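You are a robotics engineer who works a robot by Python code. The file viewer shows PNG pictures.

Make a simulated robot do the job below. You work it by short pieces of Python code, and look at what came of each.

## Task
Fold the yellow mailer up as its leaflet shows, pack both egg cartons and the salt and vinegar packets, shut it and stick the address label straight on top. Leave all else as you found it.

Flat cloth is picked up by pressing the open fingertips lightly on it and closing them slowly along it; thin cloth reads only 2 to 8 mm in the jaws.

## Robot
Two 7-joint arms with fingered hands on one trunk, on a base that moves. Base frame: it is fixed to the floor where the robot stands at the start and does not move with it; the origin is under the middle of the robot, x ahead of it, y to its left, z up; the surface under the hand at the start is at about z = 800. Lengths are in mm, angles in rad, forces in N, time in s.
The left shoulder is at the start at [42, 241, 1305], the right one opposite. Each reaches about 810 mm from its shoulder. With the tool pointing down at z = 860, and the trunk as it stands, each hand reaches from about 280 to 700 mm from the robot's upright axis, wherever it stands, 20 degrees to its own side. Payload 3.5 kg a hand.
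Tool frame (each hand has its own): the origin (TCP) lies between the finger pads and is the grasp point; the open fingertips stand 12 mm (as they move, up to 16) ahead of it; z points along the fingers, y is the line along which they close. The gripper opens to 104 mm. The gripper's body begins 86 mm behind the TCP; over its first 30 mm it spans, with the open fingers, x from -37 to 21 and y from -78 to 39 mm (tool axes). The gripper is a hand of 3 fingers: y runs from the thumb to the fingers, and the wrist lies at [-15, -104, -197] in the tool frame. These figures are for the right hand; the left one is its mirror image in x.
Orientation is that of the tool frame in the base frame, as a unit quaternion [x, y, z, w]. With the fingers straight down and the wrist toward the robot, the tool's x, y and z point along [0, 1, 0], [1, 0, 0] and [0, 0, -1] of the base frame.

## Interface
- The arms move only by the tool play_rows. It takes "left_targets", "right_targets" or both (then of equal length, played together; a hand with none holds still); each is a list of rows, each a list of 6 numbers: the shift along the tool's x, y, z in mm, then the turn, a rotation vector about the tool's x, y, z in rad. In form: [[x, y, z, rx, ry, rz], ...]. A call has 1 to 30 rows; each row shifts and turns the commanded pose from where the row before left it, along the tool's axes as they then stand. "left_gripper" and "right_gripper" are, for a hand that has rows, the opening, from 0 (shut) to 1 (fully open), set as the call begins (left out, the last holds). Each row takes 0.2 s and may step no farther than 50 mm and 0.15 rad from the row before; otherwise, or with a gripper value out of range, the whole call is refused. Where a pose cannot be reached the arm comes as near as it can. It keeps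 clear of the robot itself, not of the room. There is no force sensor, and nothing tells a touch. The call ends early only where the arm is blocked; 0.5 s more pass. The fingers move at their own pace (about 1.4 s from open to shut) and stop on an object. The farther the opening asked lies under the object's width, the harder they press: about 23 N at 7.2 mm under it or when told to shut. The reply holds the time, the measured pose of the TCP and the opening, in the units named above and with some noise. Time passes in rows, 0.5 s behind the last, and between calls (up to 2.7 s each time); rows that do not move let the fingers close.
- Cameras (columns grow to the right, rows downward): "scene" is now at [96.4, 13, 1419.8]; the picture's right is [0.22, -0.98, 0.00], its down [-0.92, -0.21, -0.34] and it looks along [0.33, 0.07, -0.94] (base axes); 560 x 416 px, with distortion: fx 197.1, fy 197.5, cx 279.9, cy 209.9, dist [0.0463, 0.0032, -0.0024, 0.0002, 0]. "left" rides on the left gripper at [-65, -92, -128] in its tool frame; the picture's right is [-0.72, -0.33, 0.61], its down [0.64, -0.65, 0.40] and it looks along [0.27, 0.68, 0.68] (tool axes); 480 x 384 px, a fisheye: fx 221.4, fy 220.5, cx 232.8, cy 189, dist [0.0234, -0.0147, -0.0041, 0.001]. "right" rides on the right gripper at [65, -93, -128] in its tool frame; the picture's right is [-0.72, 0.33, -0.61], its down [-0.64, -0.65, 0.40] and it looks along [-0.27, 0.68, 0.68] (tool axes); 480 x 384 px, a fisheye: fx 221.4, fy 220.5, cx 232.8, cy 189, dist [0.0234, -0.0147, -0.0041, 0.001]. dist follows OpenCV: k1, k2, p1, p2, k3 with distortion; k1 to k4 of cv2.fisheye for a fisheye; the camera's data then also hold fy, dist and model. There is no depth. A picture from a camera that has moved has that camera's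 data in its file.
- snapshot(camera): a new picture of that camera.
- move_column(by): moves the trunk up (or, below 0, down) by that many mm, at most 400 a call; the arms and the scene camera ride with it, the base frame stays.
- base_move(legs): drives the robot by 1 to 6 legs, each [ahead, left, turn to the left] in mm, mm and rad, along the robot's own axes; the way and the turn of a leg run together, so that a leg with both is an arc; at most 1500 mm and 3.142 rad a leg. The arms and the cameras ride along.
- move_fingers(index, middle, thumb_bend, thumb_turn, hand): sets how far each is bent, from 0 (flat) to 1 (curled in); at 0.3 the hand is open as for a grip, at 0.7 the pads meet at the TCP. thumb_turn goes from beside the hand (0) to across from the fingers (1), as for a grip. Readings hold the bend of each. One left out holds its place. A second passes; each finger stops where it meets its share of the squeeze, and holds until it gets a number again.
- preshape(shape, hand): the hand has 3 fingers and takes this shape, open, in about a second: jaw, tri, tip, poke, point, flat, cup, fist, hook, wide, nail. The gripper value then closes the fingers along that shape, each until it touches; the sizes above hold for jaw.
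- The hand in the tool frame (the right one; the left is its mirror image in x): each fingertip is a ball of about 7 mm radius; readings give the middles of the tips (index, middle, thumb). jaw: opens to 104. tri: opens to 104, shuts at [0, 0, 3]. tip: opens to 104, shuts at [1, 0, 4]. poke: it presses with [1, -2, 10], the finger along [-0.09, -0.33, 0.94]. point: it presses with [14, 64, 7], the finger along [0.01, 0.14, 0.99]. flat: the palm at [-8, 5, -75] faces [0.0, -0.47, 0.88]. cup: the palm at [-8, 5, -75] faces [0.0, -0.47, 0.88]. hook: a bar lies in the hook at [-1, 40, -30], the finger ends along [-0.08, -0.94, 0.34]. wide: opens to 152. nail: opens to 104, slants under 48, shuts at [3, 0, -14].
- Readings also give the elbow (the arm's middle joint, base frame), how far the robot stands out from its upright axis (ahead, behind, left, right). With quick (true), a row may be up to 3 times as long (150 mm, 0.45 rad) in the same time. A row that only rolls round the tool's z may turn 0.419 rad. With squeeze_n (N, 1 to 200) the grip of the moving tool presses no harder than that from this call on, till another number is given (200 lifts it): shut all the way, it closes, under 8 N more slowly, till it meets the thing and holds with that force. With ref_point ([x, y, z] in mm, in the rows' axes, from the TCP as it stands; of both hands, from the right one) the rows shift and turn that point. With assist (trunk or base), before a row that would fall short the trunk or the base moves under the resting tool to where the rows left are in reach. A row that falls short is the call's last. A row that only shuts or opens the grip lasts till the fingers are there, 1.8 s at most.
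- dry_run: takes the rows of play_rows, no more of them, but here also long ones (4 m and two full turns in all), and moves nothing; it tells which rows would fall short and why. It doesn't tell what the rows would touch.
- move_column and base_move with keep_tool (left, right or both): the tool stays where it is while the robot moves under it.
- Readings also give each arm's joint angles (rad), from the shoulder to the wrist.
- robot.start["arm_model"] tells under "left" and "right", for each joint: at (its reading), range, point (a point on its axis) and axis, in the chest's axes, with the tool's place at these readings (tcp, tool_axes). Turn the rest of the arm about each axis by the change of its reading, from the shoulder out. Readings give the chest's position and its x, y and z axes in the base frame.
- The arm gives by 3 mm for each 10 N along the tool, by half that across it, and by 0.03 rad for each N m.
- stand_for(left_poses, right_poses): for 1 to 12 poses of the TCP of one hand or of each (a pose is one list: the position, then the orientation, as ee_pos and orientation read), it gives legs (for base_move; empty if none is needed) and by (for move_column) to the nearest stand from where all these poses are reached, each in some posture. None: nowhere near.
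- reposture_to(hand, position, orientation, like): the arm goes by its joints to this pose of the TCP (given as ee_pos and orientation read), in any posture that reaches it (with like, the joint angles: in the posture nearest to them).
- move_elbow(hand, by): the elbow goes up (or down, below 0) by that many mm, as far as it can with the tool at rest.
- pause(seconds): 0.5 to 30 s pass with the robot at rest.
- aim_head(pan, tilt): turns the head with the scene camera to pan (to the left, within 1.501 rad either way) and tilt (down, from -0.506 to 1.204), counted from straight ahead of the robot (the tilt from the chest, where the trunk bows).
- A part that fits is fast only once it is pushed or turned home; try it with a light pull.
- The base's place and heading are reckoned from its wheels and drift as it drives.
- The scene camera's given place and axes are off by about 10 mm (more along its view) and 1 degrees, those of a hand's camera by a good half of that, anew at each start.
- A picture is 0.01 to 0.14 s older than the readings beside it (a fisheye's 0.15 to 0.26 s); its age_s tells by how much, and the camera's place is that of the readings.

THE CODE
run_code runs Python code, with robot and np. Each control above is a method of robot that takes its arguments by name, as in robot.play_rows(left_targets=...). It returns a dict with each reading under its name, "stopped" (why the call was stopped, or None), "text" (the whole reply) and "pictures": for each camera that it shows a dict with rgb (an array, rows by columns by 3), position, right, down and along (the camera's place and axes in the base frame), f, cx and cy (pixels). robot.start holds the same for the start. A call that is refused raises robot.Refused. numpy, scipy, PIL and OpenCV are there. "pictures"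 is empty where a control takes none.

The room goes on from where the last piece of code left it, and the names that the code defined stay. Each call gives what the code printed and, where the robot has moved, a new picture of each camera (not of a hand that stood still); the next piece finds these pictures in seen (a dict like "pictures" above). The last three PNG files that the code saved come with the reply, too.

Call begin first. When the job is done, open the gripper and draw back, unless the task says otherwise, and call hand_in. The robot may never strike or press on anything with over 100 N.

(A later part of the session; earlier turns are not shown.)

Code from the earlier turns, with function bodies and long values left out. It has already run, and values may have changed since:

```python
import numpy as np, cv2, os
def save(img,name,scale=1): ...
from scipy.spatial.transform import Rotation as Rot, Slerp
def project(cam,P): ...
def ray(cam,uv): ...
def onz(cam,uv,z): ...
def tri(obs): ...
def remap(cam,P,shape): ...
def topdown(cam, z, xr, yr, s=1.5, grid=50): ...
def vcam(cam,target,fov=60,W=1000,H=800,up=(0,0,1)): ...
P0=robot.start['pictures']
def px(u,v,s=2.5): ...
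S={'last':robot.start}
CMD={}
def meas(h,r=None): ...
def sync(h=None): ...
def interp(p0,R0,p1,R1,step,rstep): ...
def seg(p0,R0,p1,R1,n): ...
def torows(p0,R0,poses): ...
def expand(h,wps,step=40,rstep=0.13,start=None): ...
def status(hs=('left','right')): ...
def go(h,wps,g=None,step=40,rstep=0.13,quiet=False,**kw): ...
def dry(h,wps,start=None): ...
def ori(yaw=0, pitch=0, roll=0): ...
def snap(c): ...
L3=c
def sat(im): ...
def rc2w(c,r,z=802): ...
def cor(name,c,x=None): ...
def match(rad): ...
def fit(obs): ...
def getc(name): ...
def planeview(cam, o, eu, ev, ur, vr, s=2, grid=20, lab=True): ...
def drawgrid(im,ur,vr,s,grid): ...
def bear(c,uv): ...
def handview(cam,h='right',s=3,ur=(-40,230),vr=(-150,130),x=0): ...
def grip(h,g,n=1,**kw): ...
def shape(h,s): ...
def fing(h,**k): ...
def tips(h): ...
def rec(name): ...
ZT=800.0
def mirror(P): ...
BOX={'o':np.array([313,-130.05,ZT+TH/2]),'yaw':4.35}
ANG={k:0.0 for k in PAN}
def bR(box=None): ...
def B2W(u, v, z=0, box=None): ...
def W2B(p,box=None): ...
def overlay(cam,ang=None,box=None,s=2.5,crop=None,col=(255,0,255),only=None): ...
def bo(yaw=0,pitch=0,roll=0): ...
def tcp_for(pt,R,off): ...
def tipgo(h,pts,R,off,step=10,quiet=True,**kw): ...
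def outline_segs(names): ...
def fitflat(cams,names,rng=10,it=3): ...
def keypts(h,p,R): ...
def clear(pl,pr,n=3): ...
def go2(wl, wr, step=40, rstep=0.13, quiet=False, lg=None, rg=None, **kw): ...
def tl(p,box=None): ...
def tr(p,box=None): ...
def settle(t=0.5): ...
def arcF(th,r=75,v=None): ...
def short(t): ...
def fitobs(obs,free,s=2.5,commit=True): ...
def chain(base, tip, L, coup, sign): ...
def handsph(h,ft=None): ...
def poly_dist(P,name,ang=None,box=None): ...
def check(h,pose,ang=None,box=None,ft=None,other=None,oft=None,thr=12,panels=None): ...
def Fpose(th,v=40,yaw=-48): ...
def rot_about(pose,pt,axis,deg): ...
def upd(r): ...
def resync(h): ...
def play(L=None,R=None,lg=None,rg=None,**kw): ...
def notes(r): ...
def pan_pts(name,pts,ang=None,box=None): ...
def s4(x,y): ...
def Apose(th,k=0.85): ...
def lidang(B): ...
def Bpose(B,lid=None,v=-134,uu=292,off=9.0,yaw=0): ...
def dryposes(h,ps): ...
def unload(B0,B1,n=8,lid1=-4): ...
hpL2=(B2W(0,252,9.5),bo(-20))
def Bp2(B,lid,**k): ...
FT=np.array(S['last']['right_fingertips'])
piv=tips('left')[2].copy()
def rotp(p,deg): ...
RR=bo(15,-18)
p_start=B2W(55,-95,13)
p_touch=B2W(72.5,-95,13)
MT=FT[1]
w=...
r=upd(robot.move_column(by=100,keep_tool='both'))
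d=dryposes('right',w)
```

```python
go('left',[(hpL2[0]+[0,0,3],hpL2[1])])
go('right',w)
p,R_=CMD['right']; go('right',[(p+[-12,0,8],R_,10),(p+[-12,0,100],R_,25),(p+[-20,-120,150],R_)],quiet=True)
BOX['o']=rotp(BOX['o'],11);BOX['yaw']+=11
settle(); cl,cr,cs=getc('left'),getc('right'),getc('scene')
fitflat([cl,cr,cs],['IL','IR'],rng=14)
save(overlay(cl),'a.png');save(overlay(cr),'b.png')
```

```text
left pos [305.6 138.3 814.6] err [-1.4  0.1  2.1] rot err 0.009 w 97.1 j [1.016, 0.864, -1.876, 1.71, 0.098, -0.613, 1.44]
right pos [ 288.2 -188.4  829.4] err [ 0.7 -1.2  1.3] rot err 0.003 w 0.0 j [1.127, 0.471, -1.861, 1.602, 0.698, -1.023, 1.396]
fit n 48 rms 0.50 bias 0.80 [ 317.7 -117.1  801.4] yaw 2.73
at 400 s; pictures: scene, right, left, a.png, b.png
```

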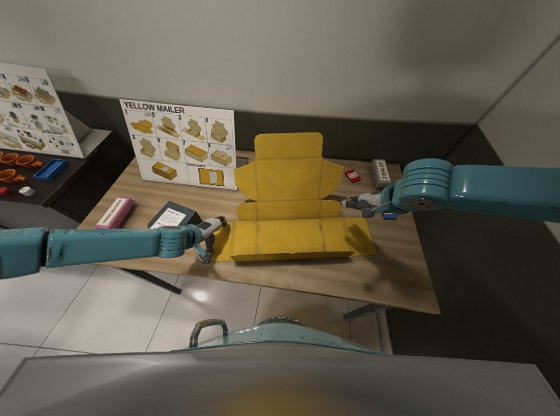

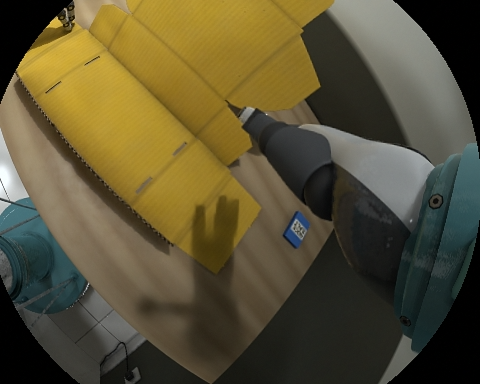

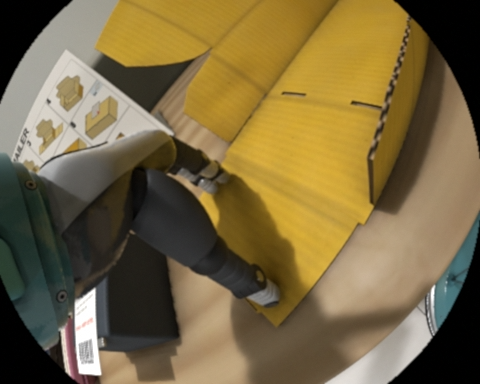

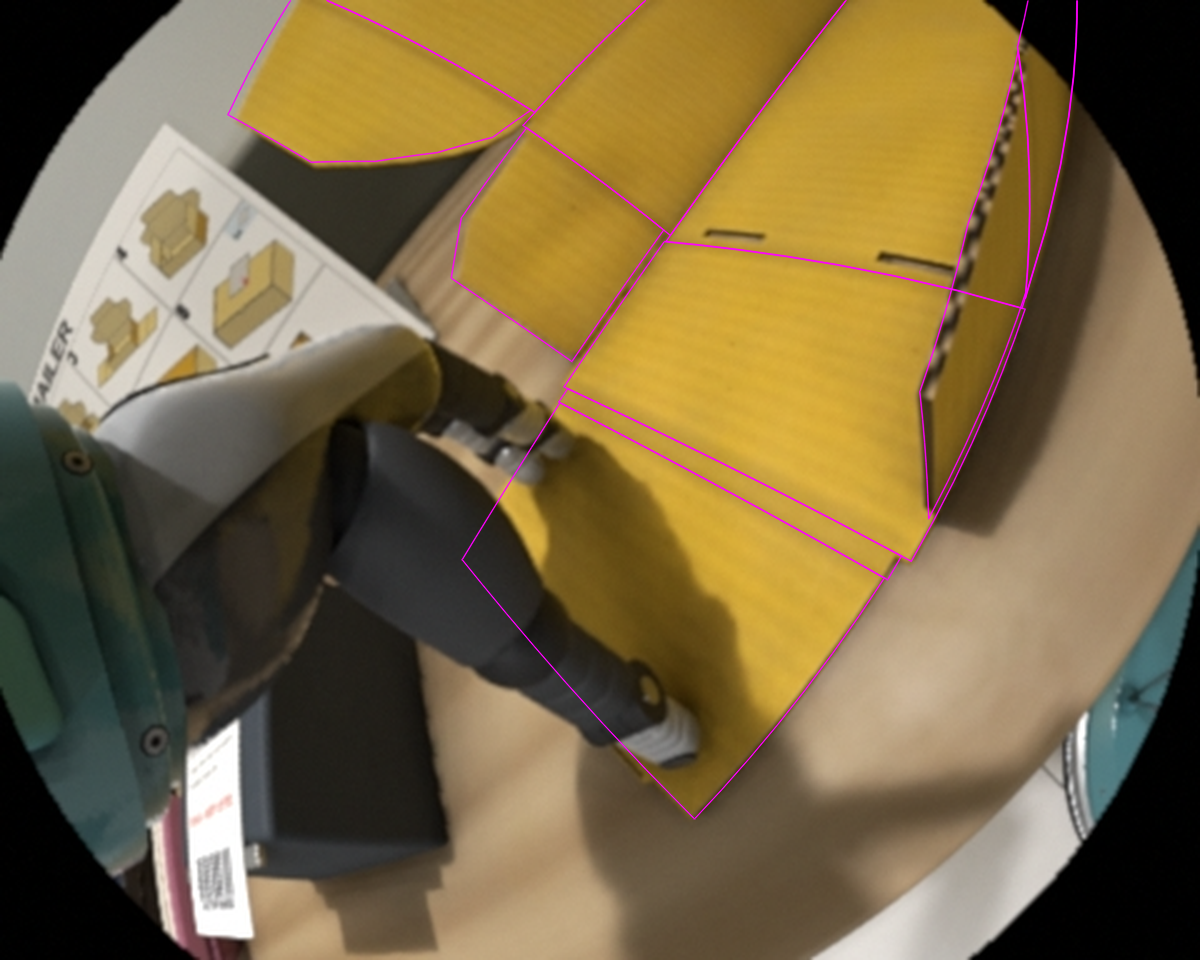

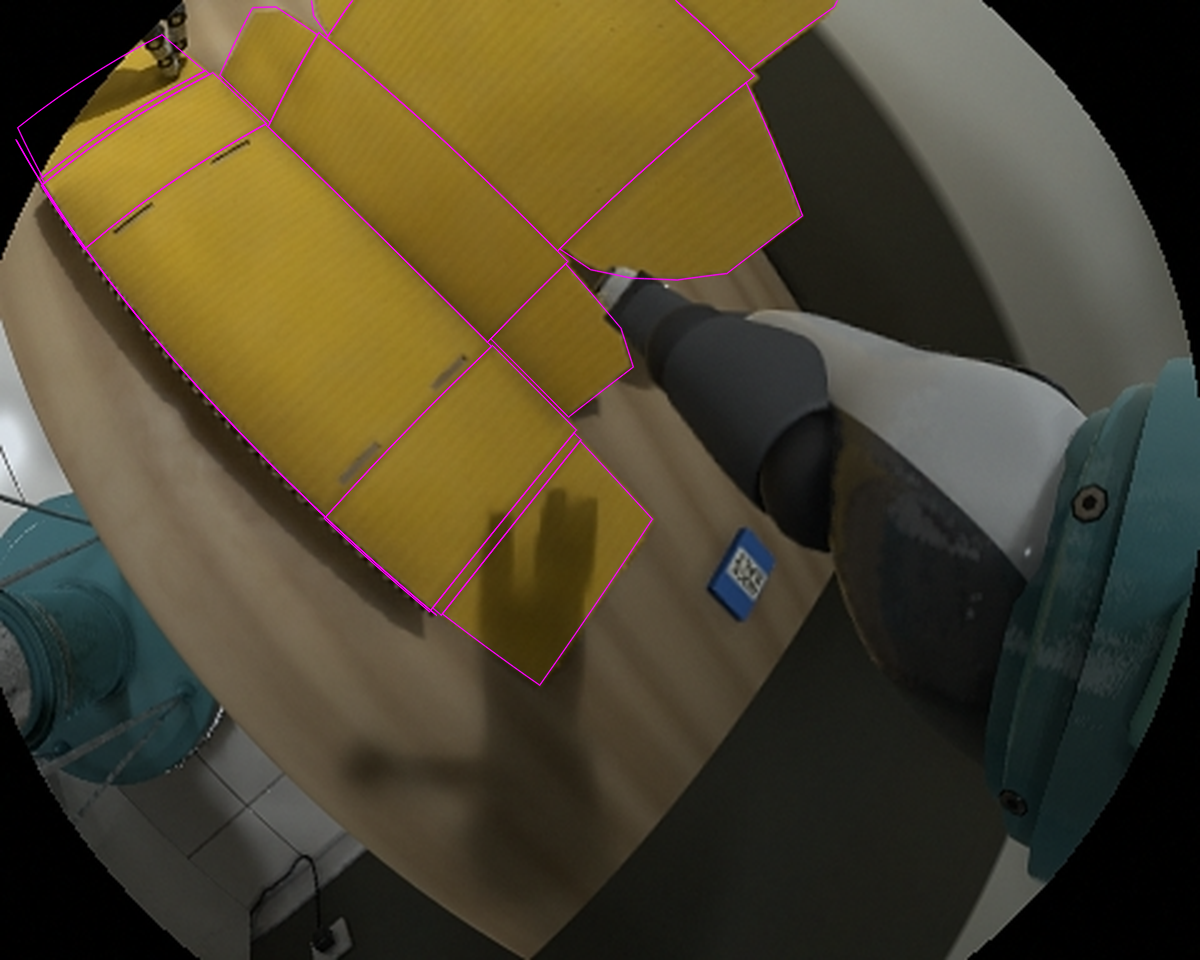

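```python
shape('right','hook'); fing('right',thumb_turn=1.0,thumb_bend=0.05); settle(3)
FT=np.array(S['last']['right_fingertips']); HK=FT[0].copy(); print(FT)
def lidang(B): return np.interp(B,[66,100,130],[-3,11,17])
def BposeL(B,lid=None,v=158,uu=281,off=9.5,yaw=8):
    lid=lidang(B) if lid is None else lid
    ang={**ANG,'B':B,'lid':lid,'tilt':0}
    p=pan_pts('dL',[(uu,v,-off)],ang)[0]
    R_=bo(yaw,np.interp(B+lid,[63,110,150],[5,-8,-32]))
    return (tcp_for(p,R_,HK),R_),ang
hpL2=(B2W(0,246,9),bo(-14))
for B in (66,80,100,115,130):
    q,ang=BposeL(B); print(B,check('right',q,ang,other=hpL2),check('left',hpL2,ang,thr=15,panels=['B','lid','T','dL','F','eBL','eFL']))
q0,_=BposeL(66)
pre=[(B2W(0,0,270),q0[1]),(q0[0]+[-30,0,70],q0[1]),(q0[0]+[25,0,55],q0[1]),(q0[0]+[25,0,-5],q0[1],15),(*q0,8)]
for q in expand('right',pre,step=30): 
    c=check('right',q,other=hpL2,thr=10)
    if len(c)>1 or list(c.values())[0]<30: print(W2B(q[0]),c)
print(dryposes('right',pre+[BposeL(B)[0] for B in range(70,131,5)]))
```

```text
[[  7.8  32.8 -17. ]
 [-11.4  37.1 -10.3]
 [  2.3 -72.7  -3.9]]
66 {'idx3-dL': 0.9, 'mid3-dL': 10.4, 'mid1-dL': 11.7, 'hands th3/palm': 101.8} {'mid3-table': -2.2}
80 {'idx3-dL': 0.9, 'mid3-dL': 8.6, 'hands cam/wrist': 102.1} {'mid3-table': -2.2}
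100 {'idx3-dL': 0.9, 'mid3-dL': 3.8, 'palm-T': 6.6, 'hands th3/cam': 71.0} {'mid3-table': -2.2}
115 {'mid3-dL': -0.5, 'idx3-dL': 0.9, 'idx2-dL': 10.9, 'hands th3/cam': 63.4} {'mid3-table': -2.2}
130 {'mid3-dL': -4.1, 'idx3-dL': 0.9, 'mid2-dL': 1.9, 'idx2-dL': 3.3, 'hands idx3/cam': 37.4} {'mid3-table': -2.2}
[151.6 145.6 157.9] {'idx3-dL': 7.0, 'hands th3/palm': 103.9}
[145.4 145.9 159.2] {'idx3-dL': 0.9, 'hands th3/palm': 101.8}
ok
at 406 s; pictures: scene, right
```

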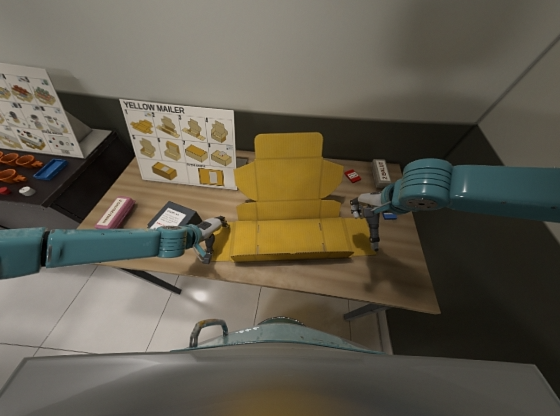

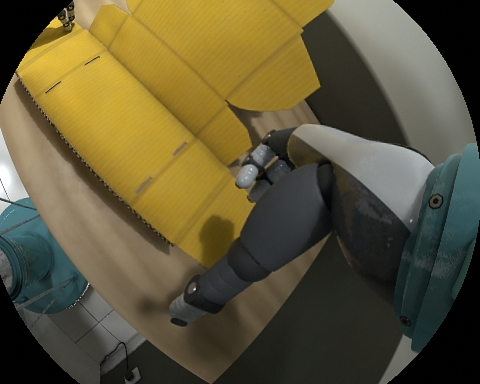

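```python
p,R_=CMD['left']
go('left',[(p+[0,0,10],R_,5),(hpL2[0]+[0,0,13],hpL2[1],10),(*hpL2,4)])
go('right',pre)
play(R=[BposeL(B)[0] for B in range(70,116,3)]); status()
settle(); cl,cr,cs=getc('left'),getc('right'),getc('scene')
ang=BposeL(112)[1]
save(overlay(cl,ang),'a.png');save(overlay(cr,ang),'b.png')
```

```text
left pos [304.3 129.2 812.9] err [-1.7  0.6  3.9] rot err 0.015 w 100.9 j [0.951, 0.822, -1.815, 1.724, 0.075, -0.768, 1.532]
right pos [456.9  32.4 959.1] err [ 0.9 -3.2 -0.1] rot err 0.004 w 94.0 j [1.244, -0.23, -1.63, 0.803, 0.592, -0.951, 1.19]
left pos [304.3 129.4 813.3] err [-1.7  0.8  4.3] rot err 0.017 w 101.7 j [0.949, 0.824, -1.812, 1.728, 0.068, -0.77, 1.536]
right pos [253.5  22.  970.6] err [ 1.2 -3.1  0.5] rot err 0.003 w 94.4 j [1.21, -0.068, -1.576, 1.503, 0.853, -1.51, 1.395]
at 417 s; pictures: scene, right, left, a.png, b.png
```

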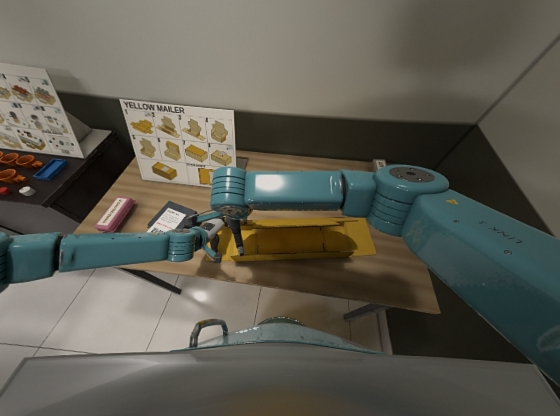

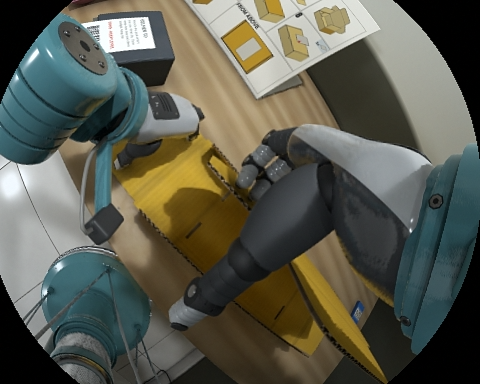

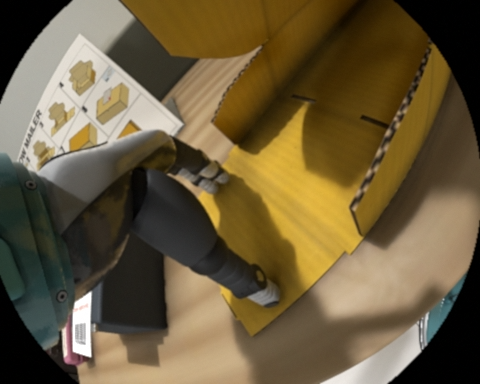

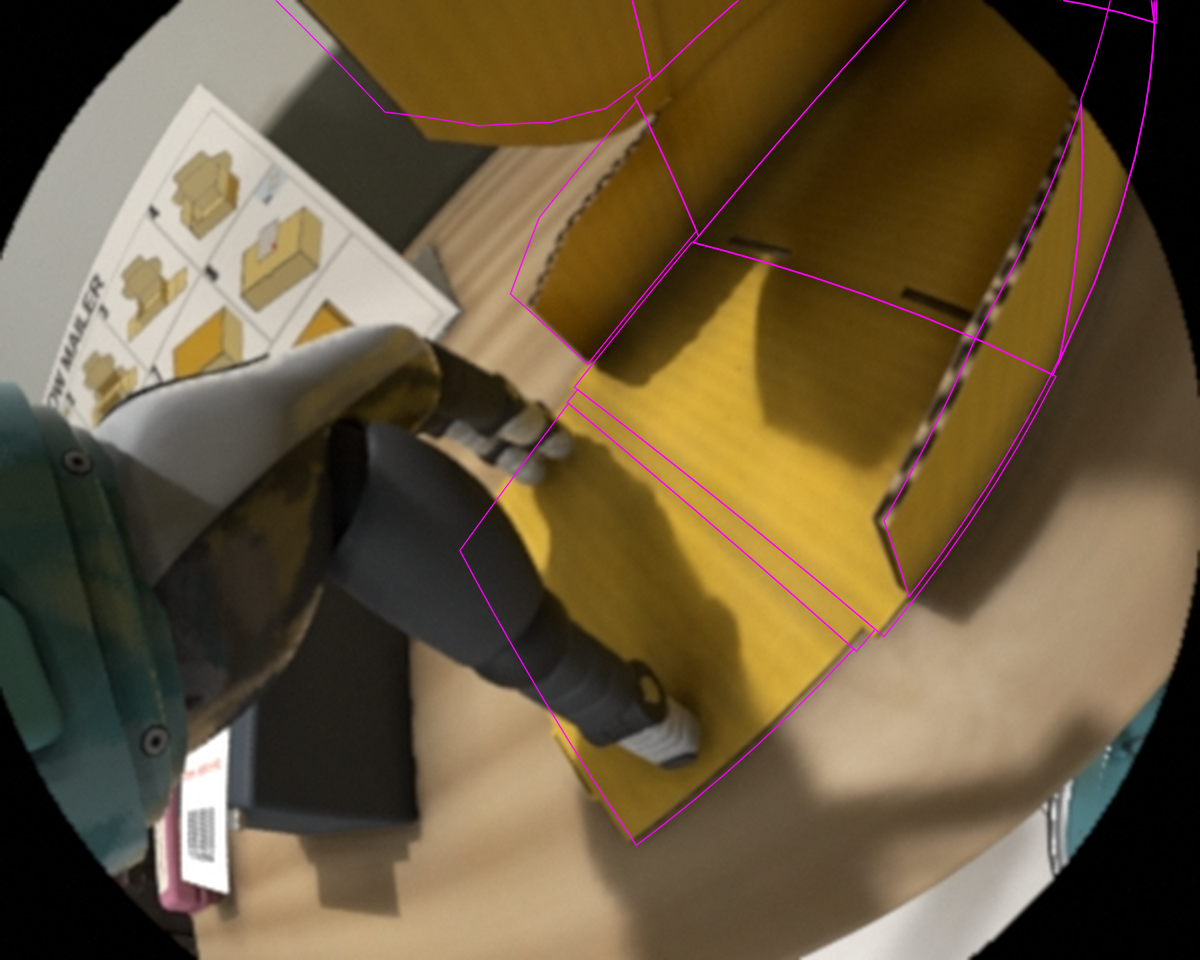

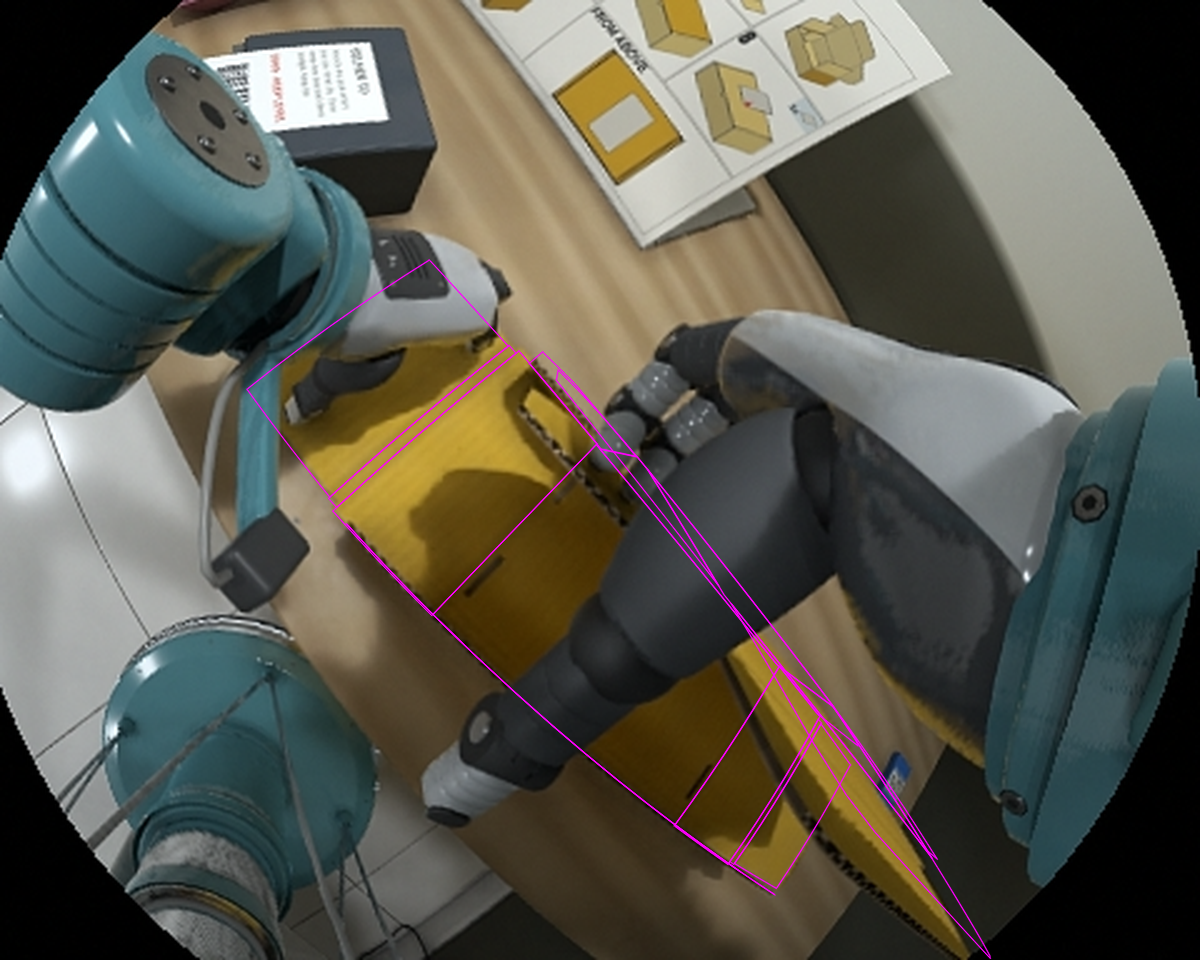

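```python
ANG.update(B=116,lid=12)
fitobs([(cl,'eBL',(146,196),(530,305)),(cl,'eBL',(161,120),(663,108)),(cl,'dL',(230,186),(428,139))],['B','lid'])
play(R=[BposeL(B)[0] for B in (117,119,121,123,125)]); status()
settle(); cl=getc('left')
save(overlay(cl,{**ANG,'B':128,'lid':14}),'a.png')
```

```text
{'B': 119.7, 'lid': 10.3} res [0.9 0.6 3.7]
left pos [304.2 129.3 813.3] err [-1.8  0.7  4.3] rot err 0.017 w 101.7 j [0.949, 0.824, -1.812, 1.728, 0.066, -0.77, 1.536]
right pos [220.4  22.3 952.7] err [-0.1 -1.2  1.4] rot err 0.004 w 94.5 j [1.155, -0.084, -1.571, 1.473, 0.925, -1.532, 1.372]
at 419 s; pictures: scene, right, a.png
```

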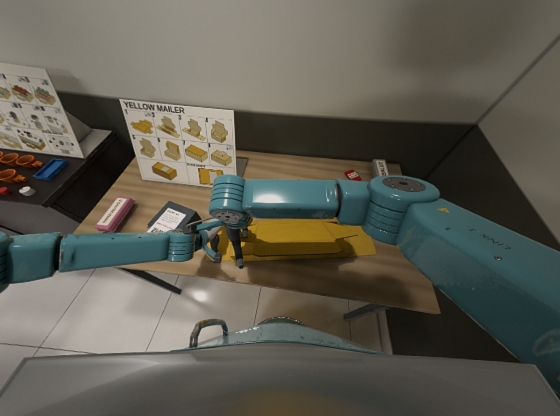

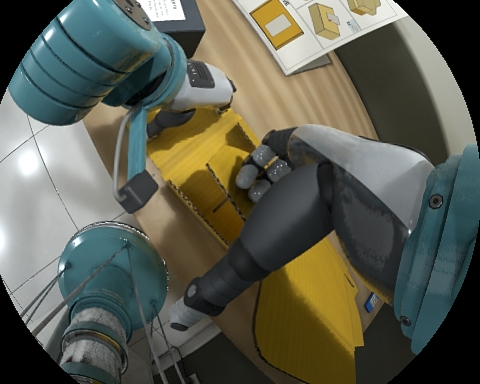

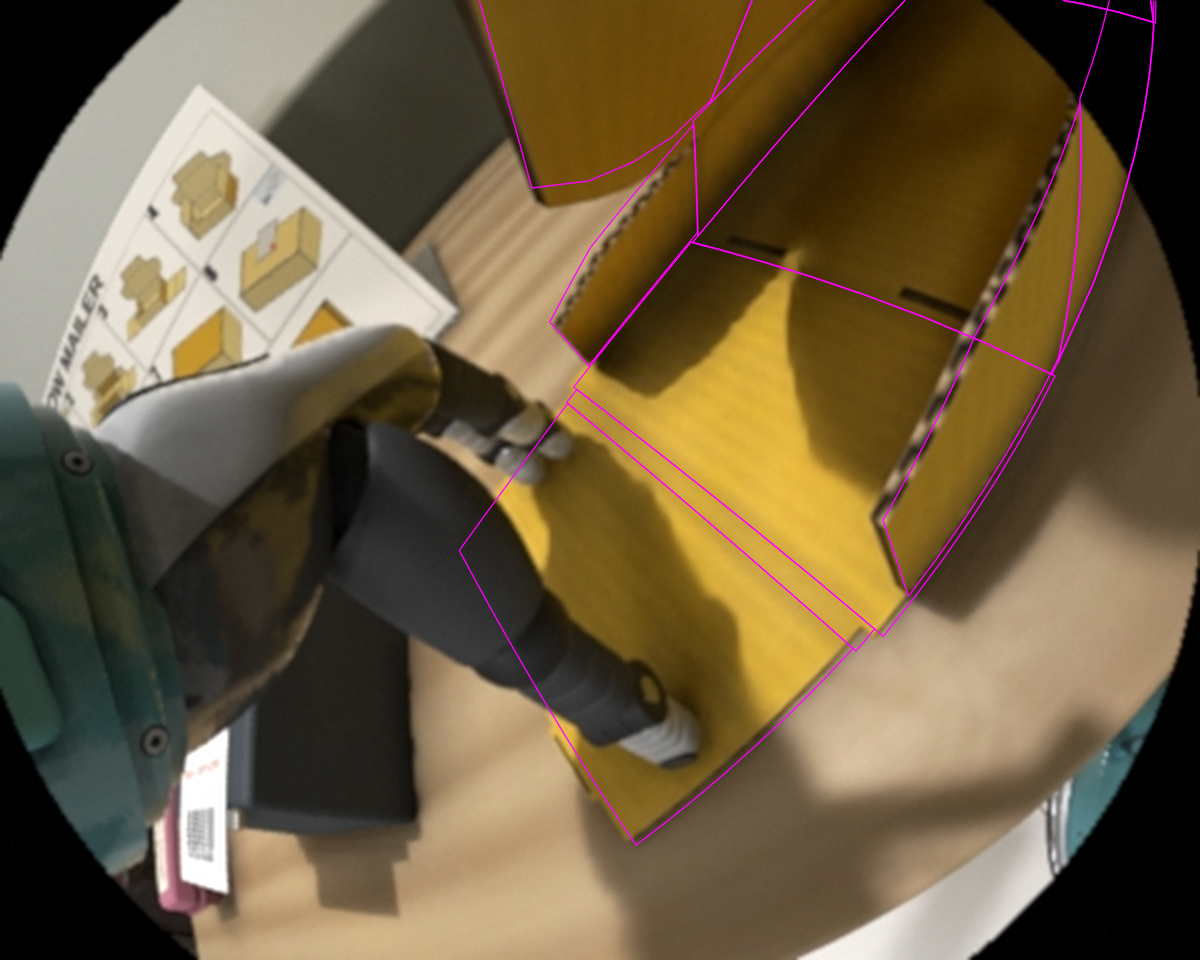

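```python
play(R=[BposeL(B,lid=l)[0] for B,l in zip(np.linspace(121,76,14),np.linspace(14,-2,14))])
p,R_=CMD['right']
go('right',[(p+[10,10,25],R_,10),(p+[0,15,110],R_,25),(B2W(0,100,345),bo(15,-5)),(B2W(-20,-100,330),bo(25,-5)),(B2W(-30,-250,200),bo(45,0))],quiet=True)
settle(); cl,cr,cs=getc('left'),getc('right'),getc('scene')
ANG.update(B=90,lid=0)
save(overlay(cl),'a.png');save(overlay(cr),'b.png')
```

```text
at 428 s; pictures: scene, right, a.png, b.png
```

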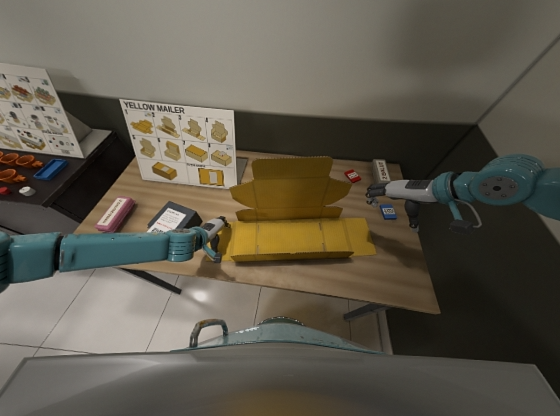

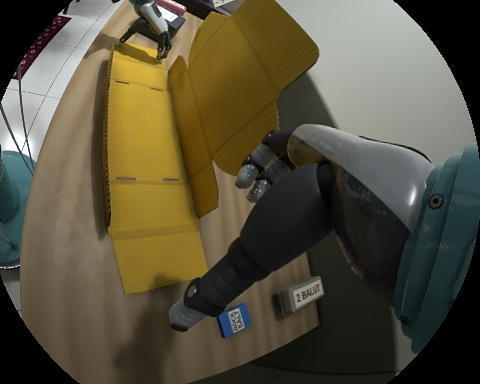

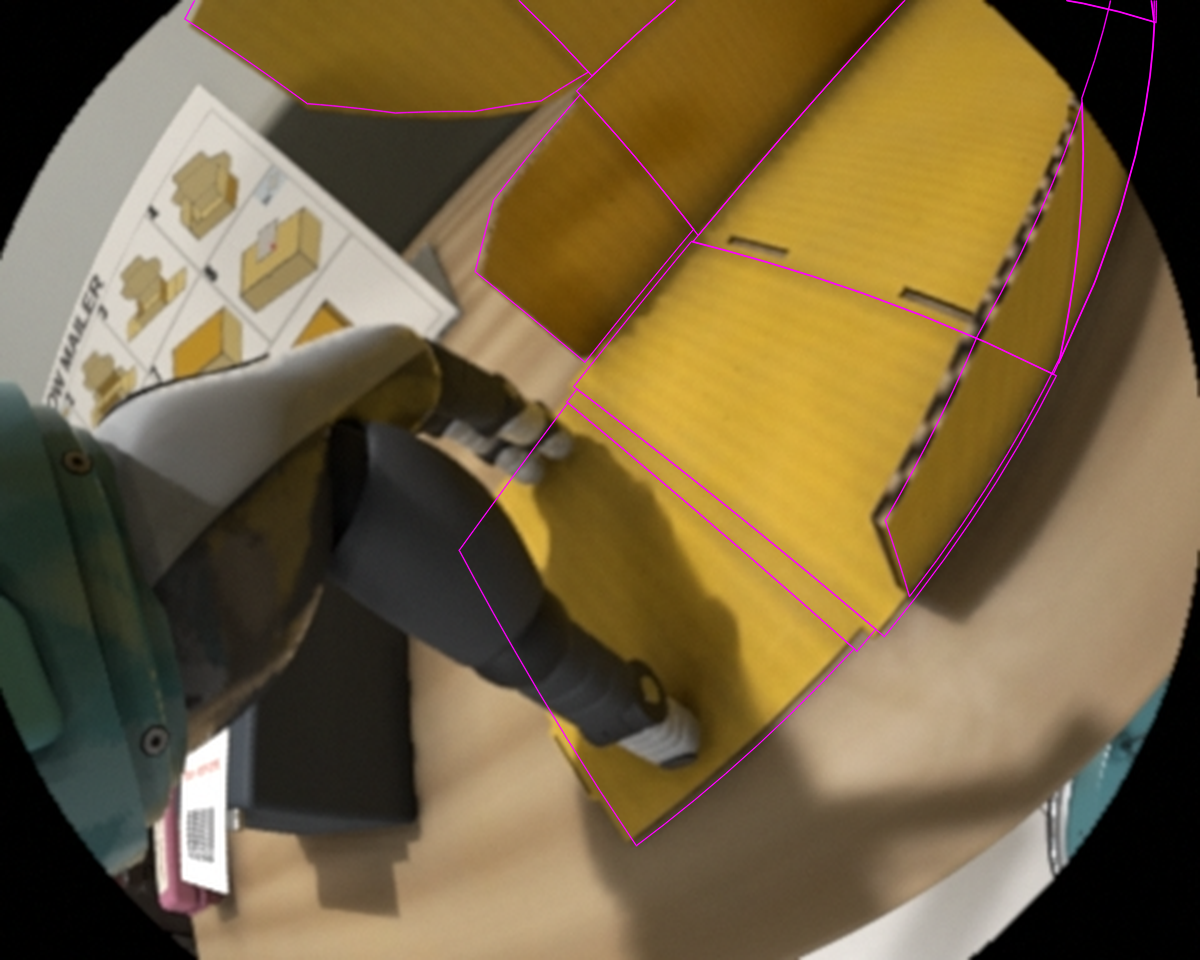

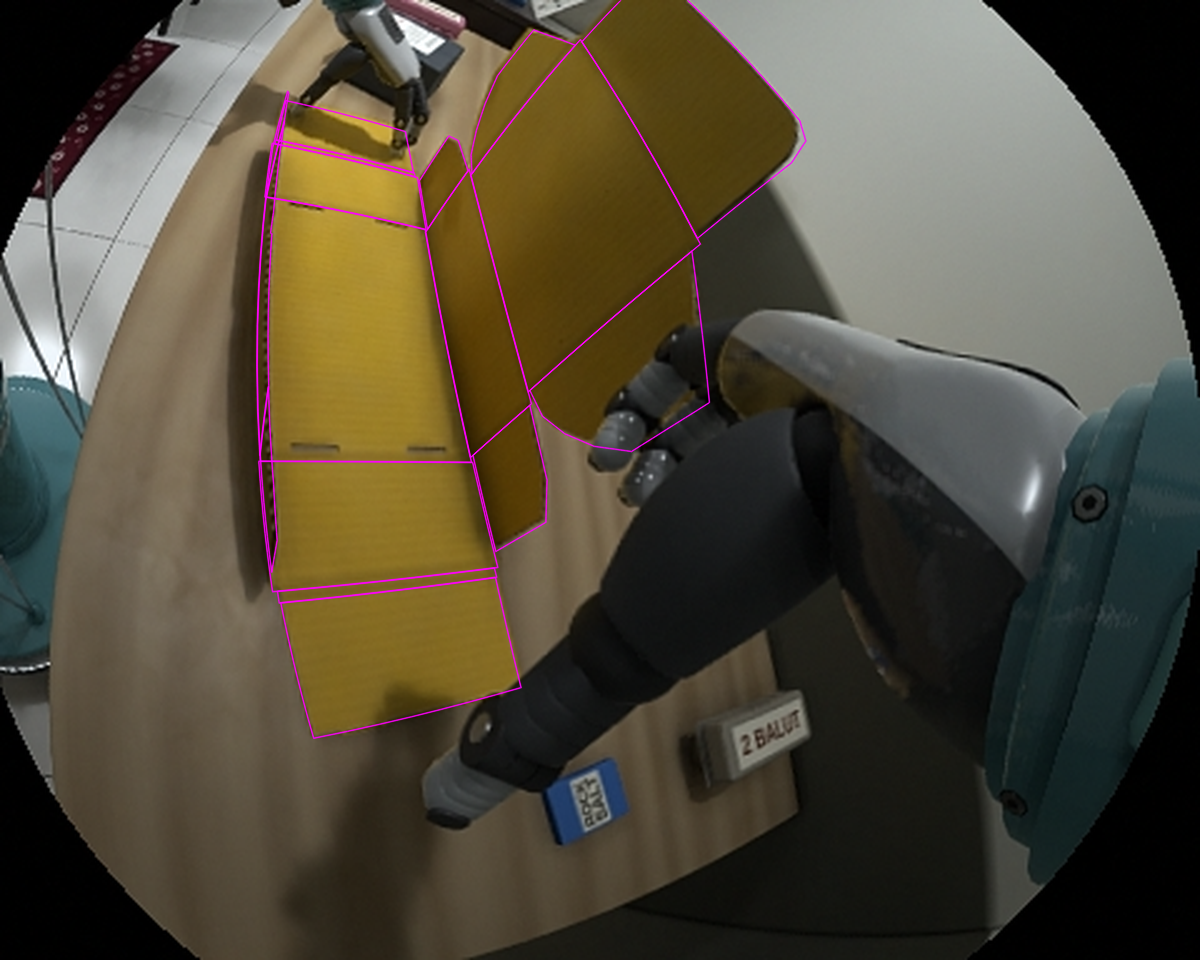

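```python
cA=cor('left',P0['left']); cB=cor('left',L3)
# dispenser top corners: start picture (2.5x) and the later left view
print('top back-right',tri([(cA,px(1059,546)),(cB,px(617,510))]))
print('top back-left',tri([(cA,px(886,606)),(cor('scene',P0['scene']),px(527,397))]))
print('label near-right',tri([(cA,px(1081,788)),(cB,px(712,706))]))
p,R_=CMD['left']
go('left',[(p+[0,0,12],R_,6),(B2W(-30,235,150),bo(-45))],quiet=True)
shape('right','jaw'); shape('left','point'); settle(1.5)
FL=np.array(S['last']['left_fingertips']); print(FL,S['last']['right_fingertips'])
```

```text
top back-right (array([386.4, 218.9, 871.7]), array([0.2, 0.2]))
top back-left (array([431.5, 326.6, 869.8]), array([0.1, 0. ]))
label near-right (array([265.4, 290.9, 879.1]), array([0.6, 0.6]))
[[-12.5  59.3   3.3]
 [  9.   -7.1 -57.3]
 [-17.8  30.7 -26.5]] [[5.0, 59.6, 2.6], [-11.7, 59.6, 4.0], [0.5, -59.4, 1.8]]
at 434 s; pictures: scene, right, left
```

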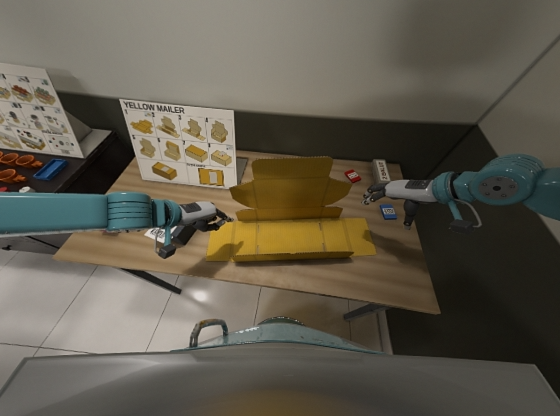

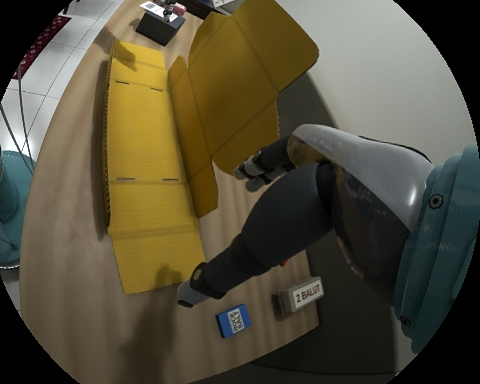

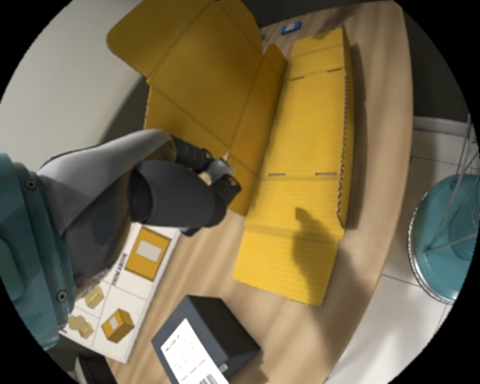

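```python
DISP=np.array([(388,215),(435,328),(305,382),(252,272)],np.float32)
_check=check
def check(h,pose,ang=None,box=None,ft=None,other=None,oft=None,thr=12,panels=None):
    res=_check(h,pose,ang,box,ft,other,oft,thr,panels)
    P,r,nm=handsph(h,ft);W=pose[0]+pose[1].apply(P)
    dxy=np.array([max(0,-cv2.pointPolygonTest(DISP,(float(a),float(b)),True)) for a,b in W[:,:2]])
    d=np.hypot(dxy,np.maximum(W[:,2]-883,0))-r
    if d.min()<max(thr,15): res[nm[d.argmin()]+'-DISP']=round(float(d.min()),1)
    if other is not None:
        for k in list(res):
            if k.startswith('hands') and res[k]>45: del res[k]
    return res
IL=FL[0]
hpR=(B2W(8,-15,10),bo(88))
def Fp(th,v=25,r=72,yaw=-50):
    p=pan_pts('F',[(-79-r,v,-8.7)],{**ANG,'F':th})[0]; R_=bo(yaw,np.interp(th,[80,130],[28,22]))
    return (tcp_for(p,R_,IL),R_)
print(check('right',hpR,thr=15))
for t in (76,100,120,131): print(t,check('left',Fp(t),{**ANG,'F':t},other=hpR),check('right',hpR,{**ANG,'F':t},panels=['F','eFR']))
pre=[(Fp(76)[0]+[0,60,70],Fp(76)[1]),(*Fp(76),20)]
print(dryposes('left',pre+[Fp(t) for t in range(80,132,5)]))
wR=[(B2W(0,-150,125),bo(80)),(hpR[0]+[0,0,105],hpR[1]),(hpR[0]+[0,0,14],hpR[1],25),(*hpR,4)]
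print(dryposes('right',wR))
```

```text
{'mid3-base': -4.0, 'idx3-base': -2.6, 'th3-base': -1.8, 'mid3-table': -1.2, 'mid2-base': 11.7, 'idx2-base': 13.2}
76 {'idx3-F': -0.6, 'idx2-F': 0.0, 'mid1-F': 11.6, 'mid2-F': 11.6} {'mid3-table': -1.2}
100 {'idx3-F': 0.1, 'idx2-F': 5.4} {'mid3-table': -1.2}
120 {'idx3-F': 0.1, 'idx2-F': 9.6, 'hands idx3/idx1': 34.6} {'mid3-table': -1.2}
131 {'idx3-F': 0.1, 'idx2-F': 11.6, 'hands idx2/idx1': 22.8} {'mid3-table': -1.2}
ok
ok
at 434 s; pictures: scene
```

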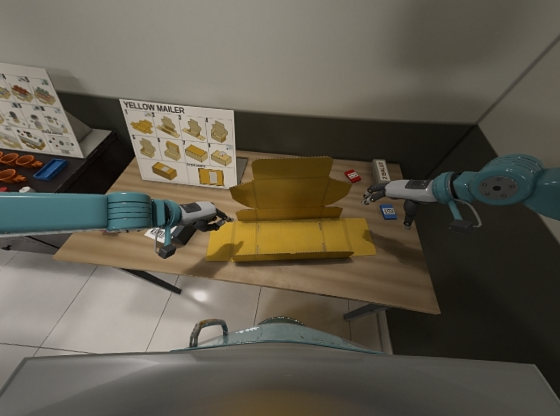

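```python
def pathcheck(h,wps,thr=6,allow=(),ang=None):
    o='left' if h=='right' else 'right'; worst={}
    for q in expand(h,wps,step=25,rstep=0.15):
        for k,v in check(h,q,ang,other=CMD[o],thr=thr).items():
            if k.startswith('hands') and v>15: continue
            if any(a in k for a in allow): continue
            worst[k]=min(v,worst.get(k,99))
    return worst
def sgo(h,wps,allow=(),thr=5,ang=None,**kw):
    w=pathcheck(h,[q[:2] for q in wps],thr,allow,ang); d=dryposes(h,wps)
    if w or d!='ok': print(h,'check:',w,d)
    if d!='ok' or (w and min(w.values())<1): raise RuntimeError('path not clear')
    return go(h,wps,**kw)
sgo('right',wR,allow=('-base','-table'))
sgo('left',pre,allow=('idx2-F','idx3-F'))
play(L=[Fp(t) for t in list(range(82,123,5))+[126,130,133]]); status()
settle(); c1=getc('right')
play(L=[Fp(t) for t in range(127,75,-6)]); settle()
c2=getc('right')
save(overlay(c1,{**ANG,'F':129}),'a.png');save(overlay(c2,{**ANG,'F':88}),'b.png')
```

```text
right pos [ 326.9 -132.4  813.5] err [ 0.5 -0.7  3.5] rot err 0.012 w 103.0 j [0.937, 0.332, -1.485, 1.035, 1.744, -0.761, -1.211]
left pos [183.  -49.2 845. ] err [-1.4 -0.1  0.8] rot err 0.010 w 0.0 j [0.469, 0.742, -1.602, 1.89, -0.923, -0.548, 1.611]
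left pos [251.1 -45.  843.6] err [-0.2 -0.9  2.8] rot err 0.008 w 96.3 j [0.71, 0.686, -1.677, 1.782, -0.576, -0.478, 1.496]
right pos [ 327.  -130.6  813.7] err [0.6 1.1 3.7] rot err 0.014 w 104.1 j [0.935, 0.33, -1.484, 1.033, 1.745, -0.759, -1.215]
at 446 s; pictures: scene, right, left, a.png, b.png
```

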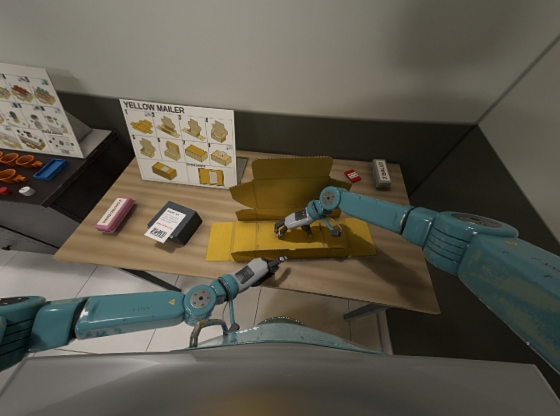

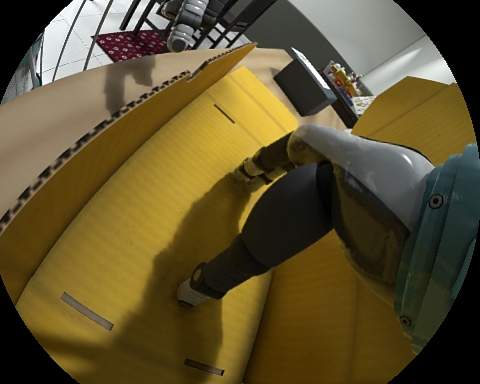

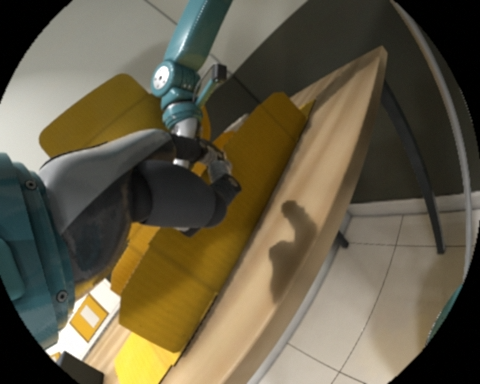

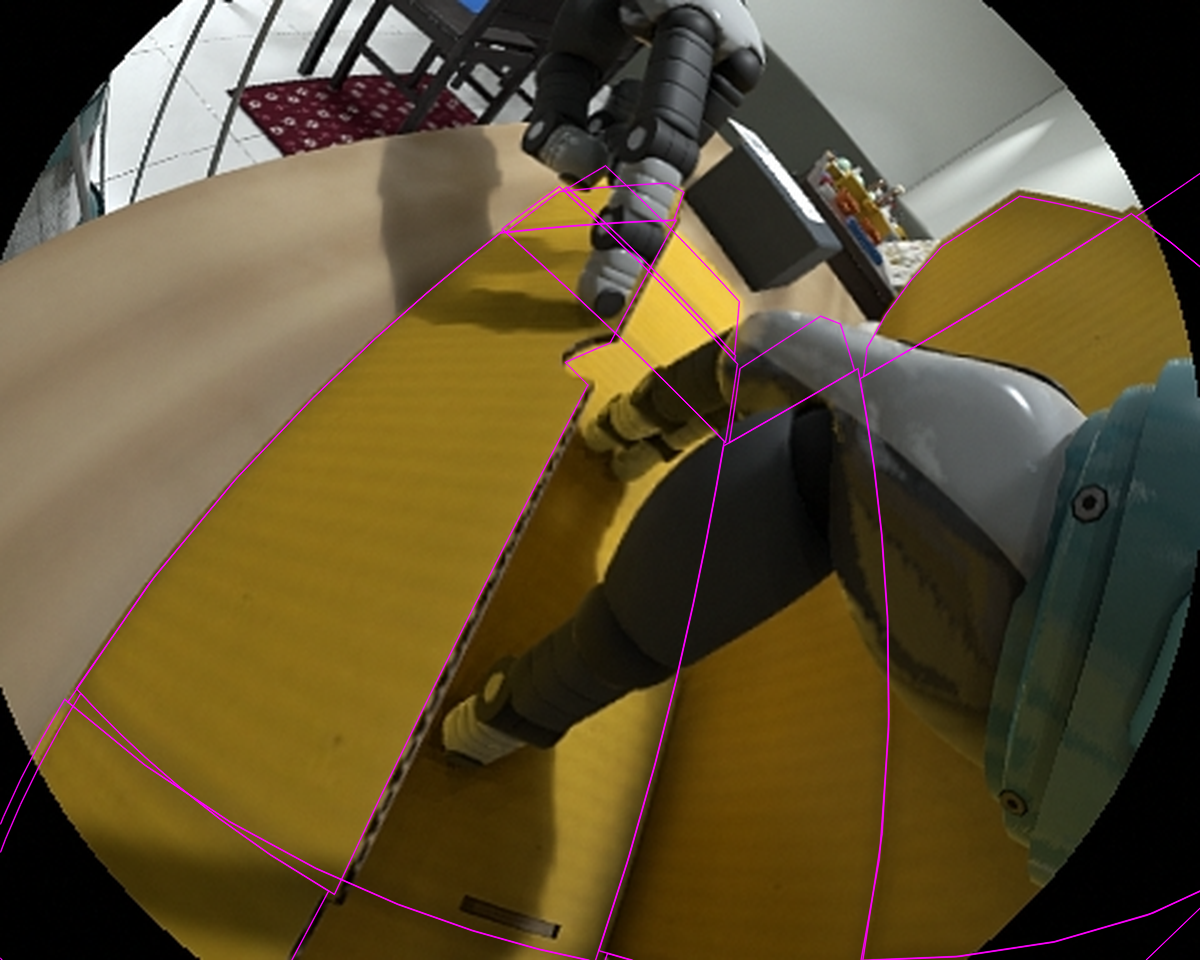

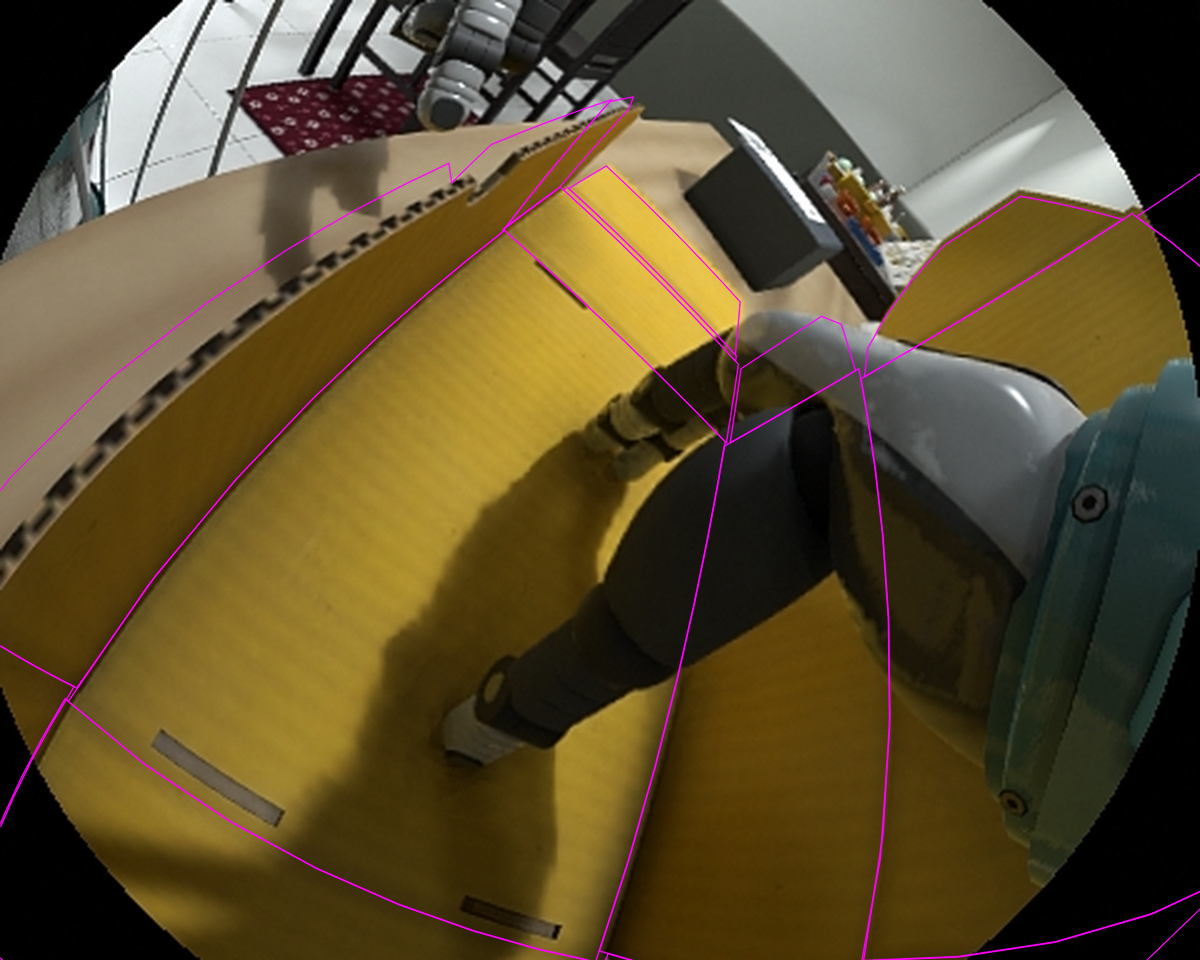

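```python
fitobs([(c2,'F',(-162,-10),(472,178)),(c2,'F',(-162,10),(518,156)),(c2,'eFL',(-146,196),(642,108))],['F'])
def Fin(th,v=95,r=73,yaw=-50):
    p=pan_pts('F',[(-79-r,v,8.7)],{**ANG,'F':th})[0]; R_=bo(yaw,0)
    return (tcp_for(p,R_,IL),R_)
q=Fin(104)
sgo('left',[(CMD['left'][0]+[0,20,45],CMD['left'][1]),(q[0]+[0,0,35],q[1]),(*q,12)],allow=('idx3-F',))
play(L=[Fin(t) for t in (100,96,92,88,85,82)]); settle(); c1=getc('right')
play(L=[Fin(t) for t in (88,94,100)]); settle(); c2=getc('right')
save(overlay(c1,{**ANG,'F':82},crop=(100,0,340,160),s=4),'a.png');save(overlay(c2,{**ANG,'F':90},crop=(100,0,340,160),s=4),'b.png')
```

```text
{'F': 92.2} res [1.5 3.6 3.9]
left pos [227.8  28.4 872.9] err [-1.5  1.1 -0.5] rot err 0.006 w 95.8 j [1.127, 0.801, -1.944, 2.032, 0.278, -0.684, 1.023]
at 452 s; pictures: scene, left, a.png, b.png
```

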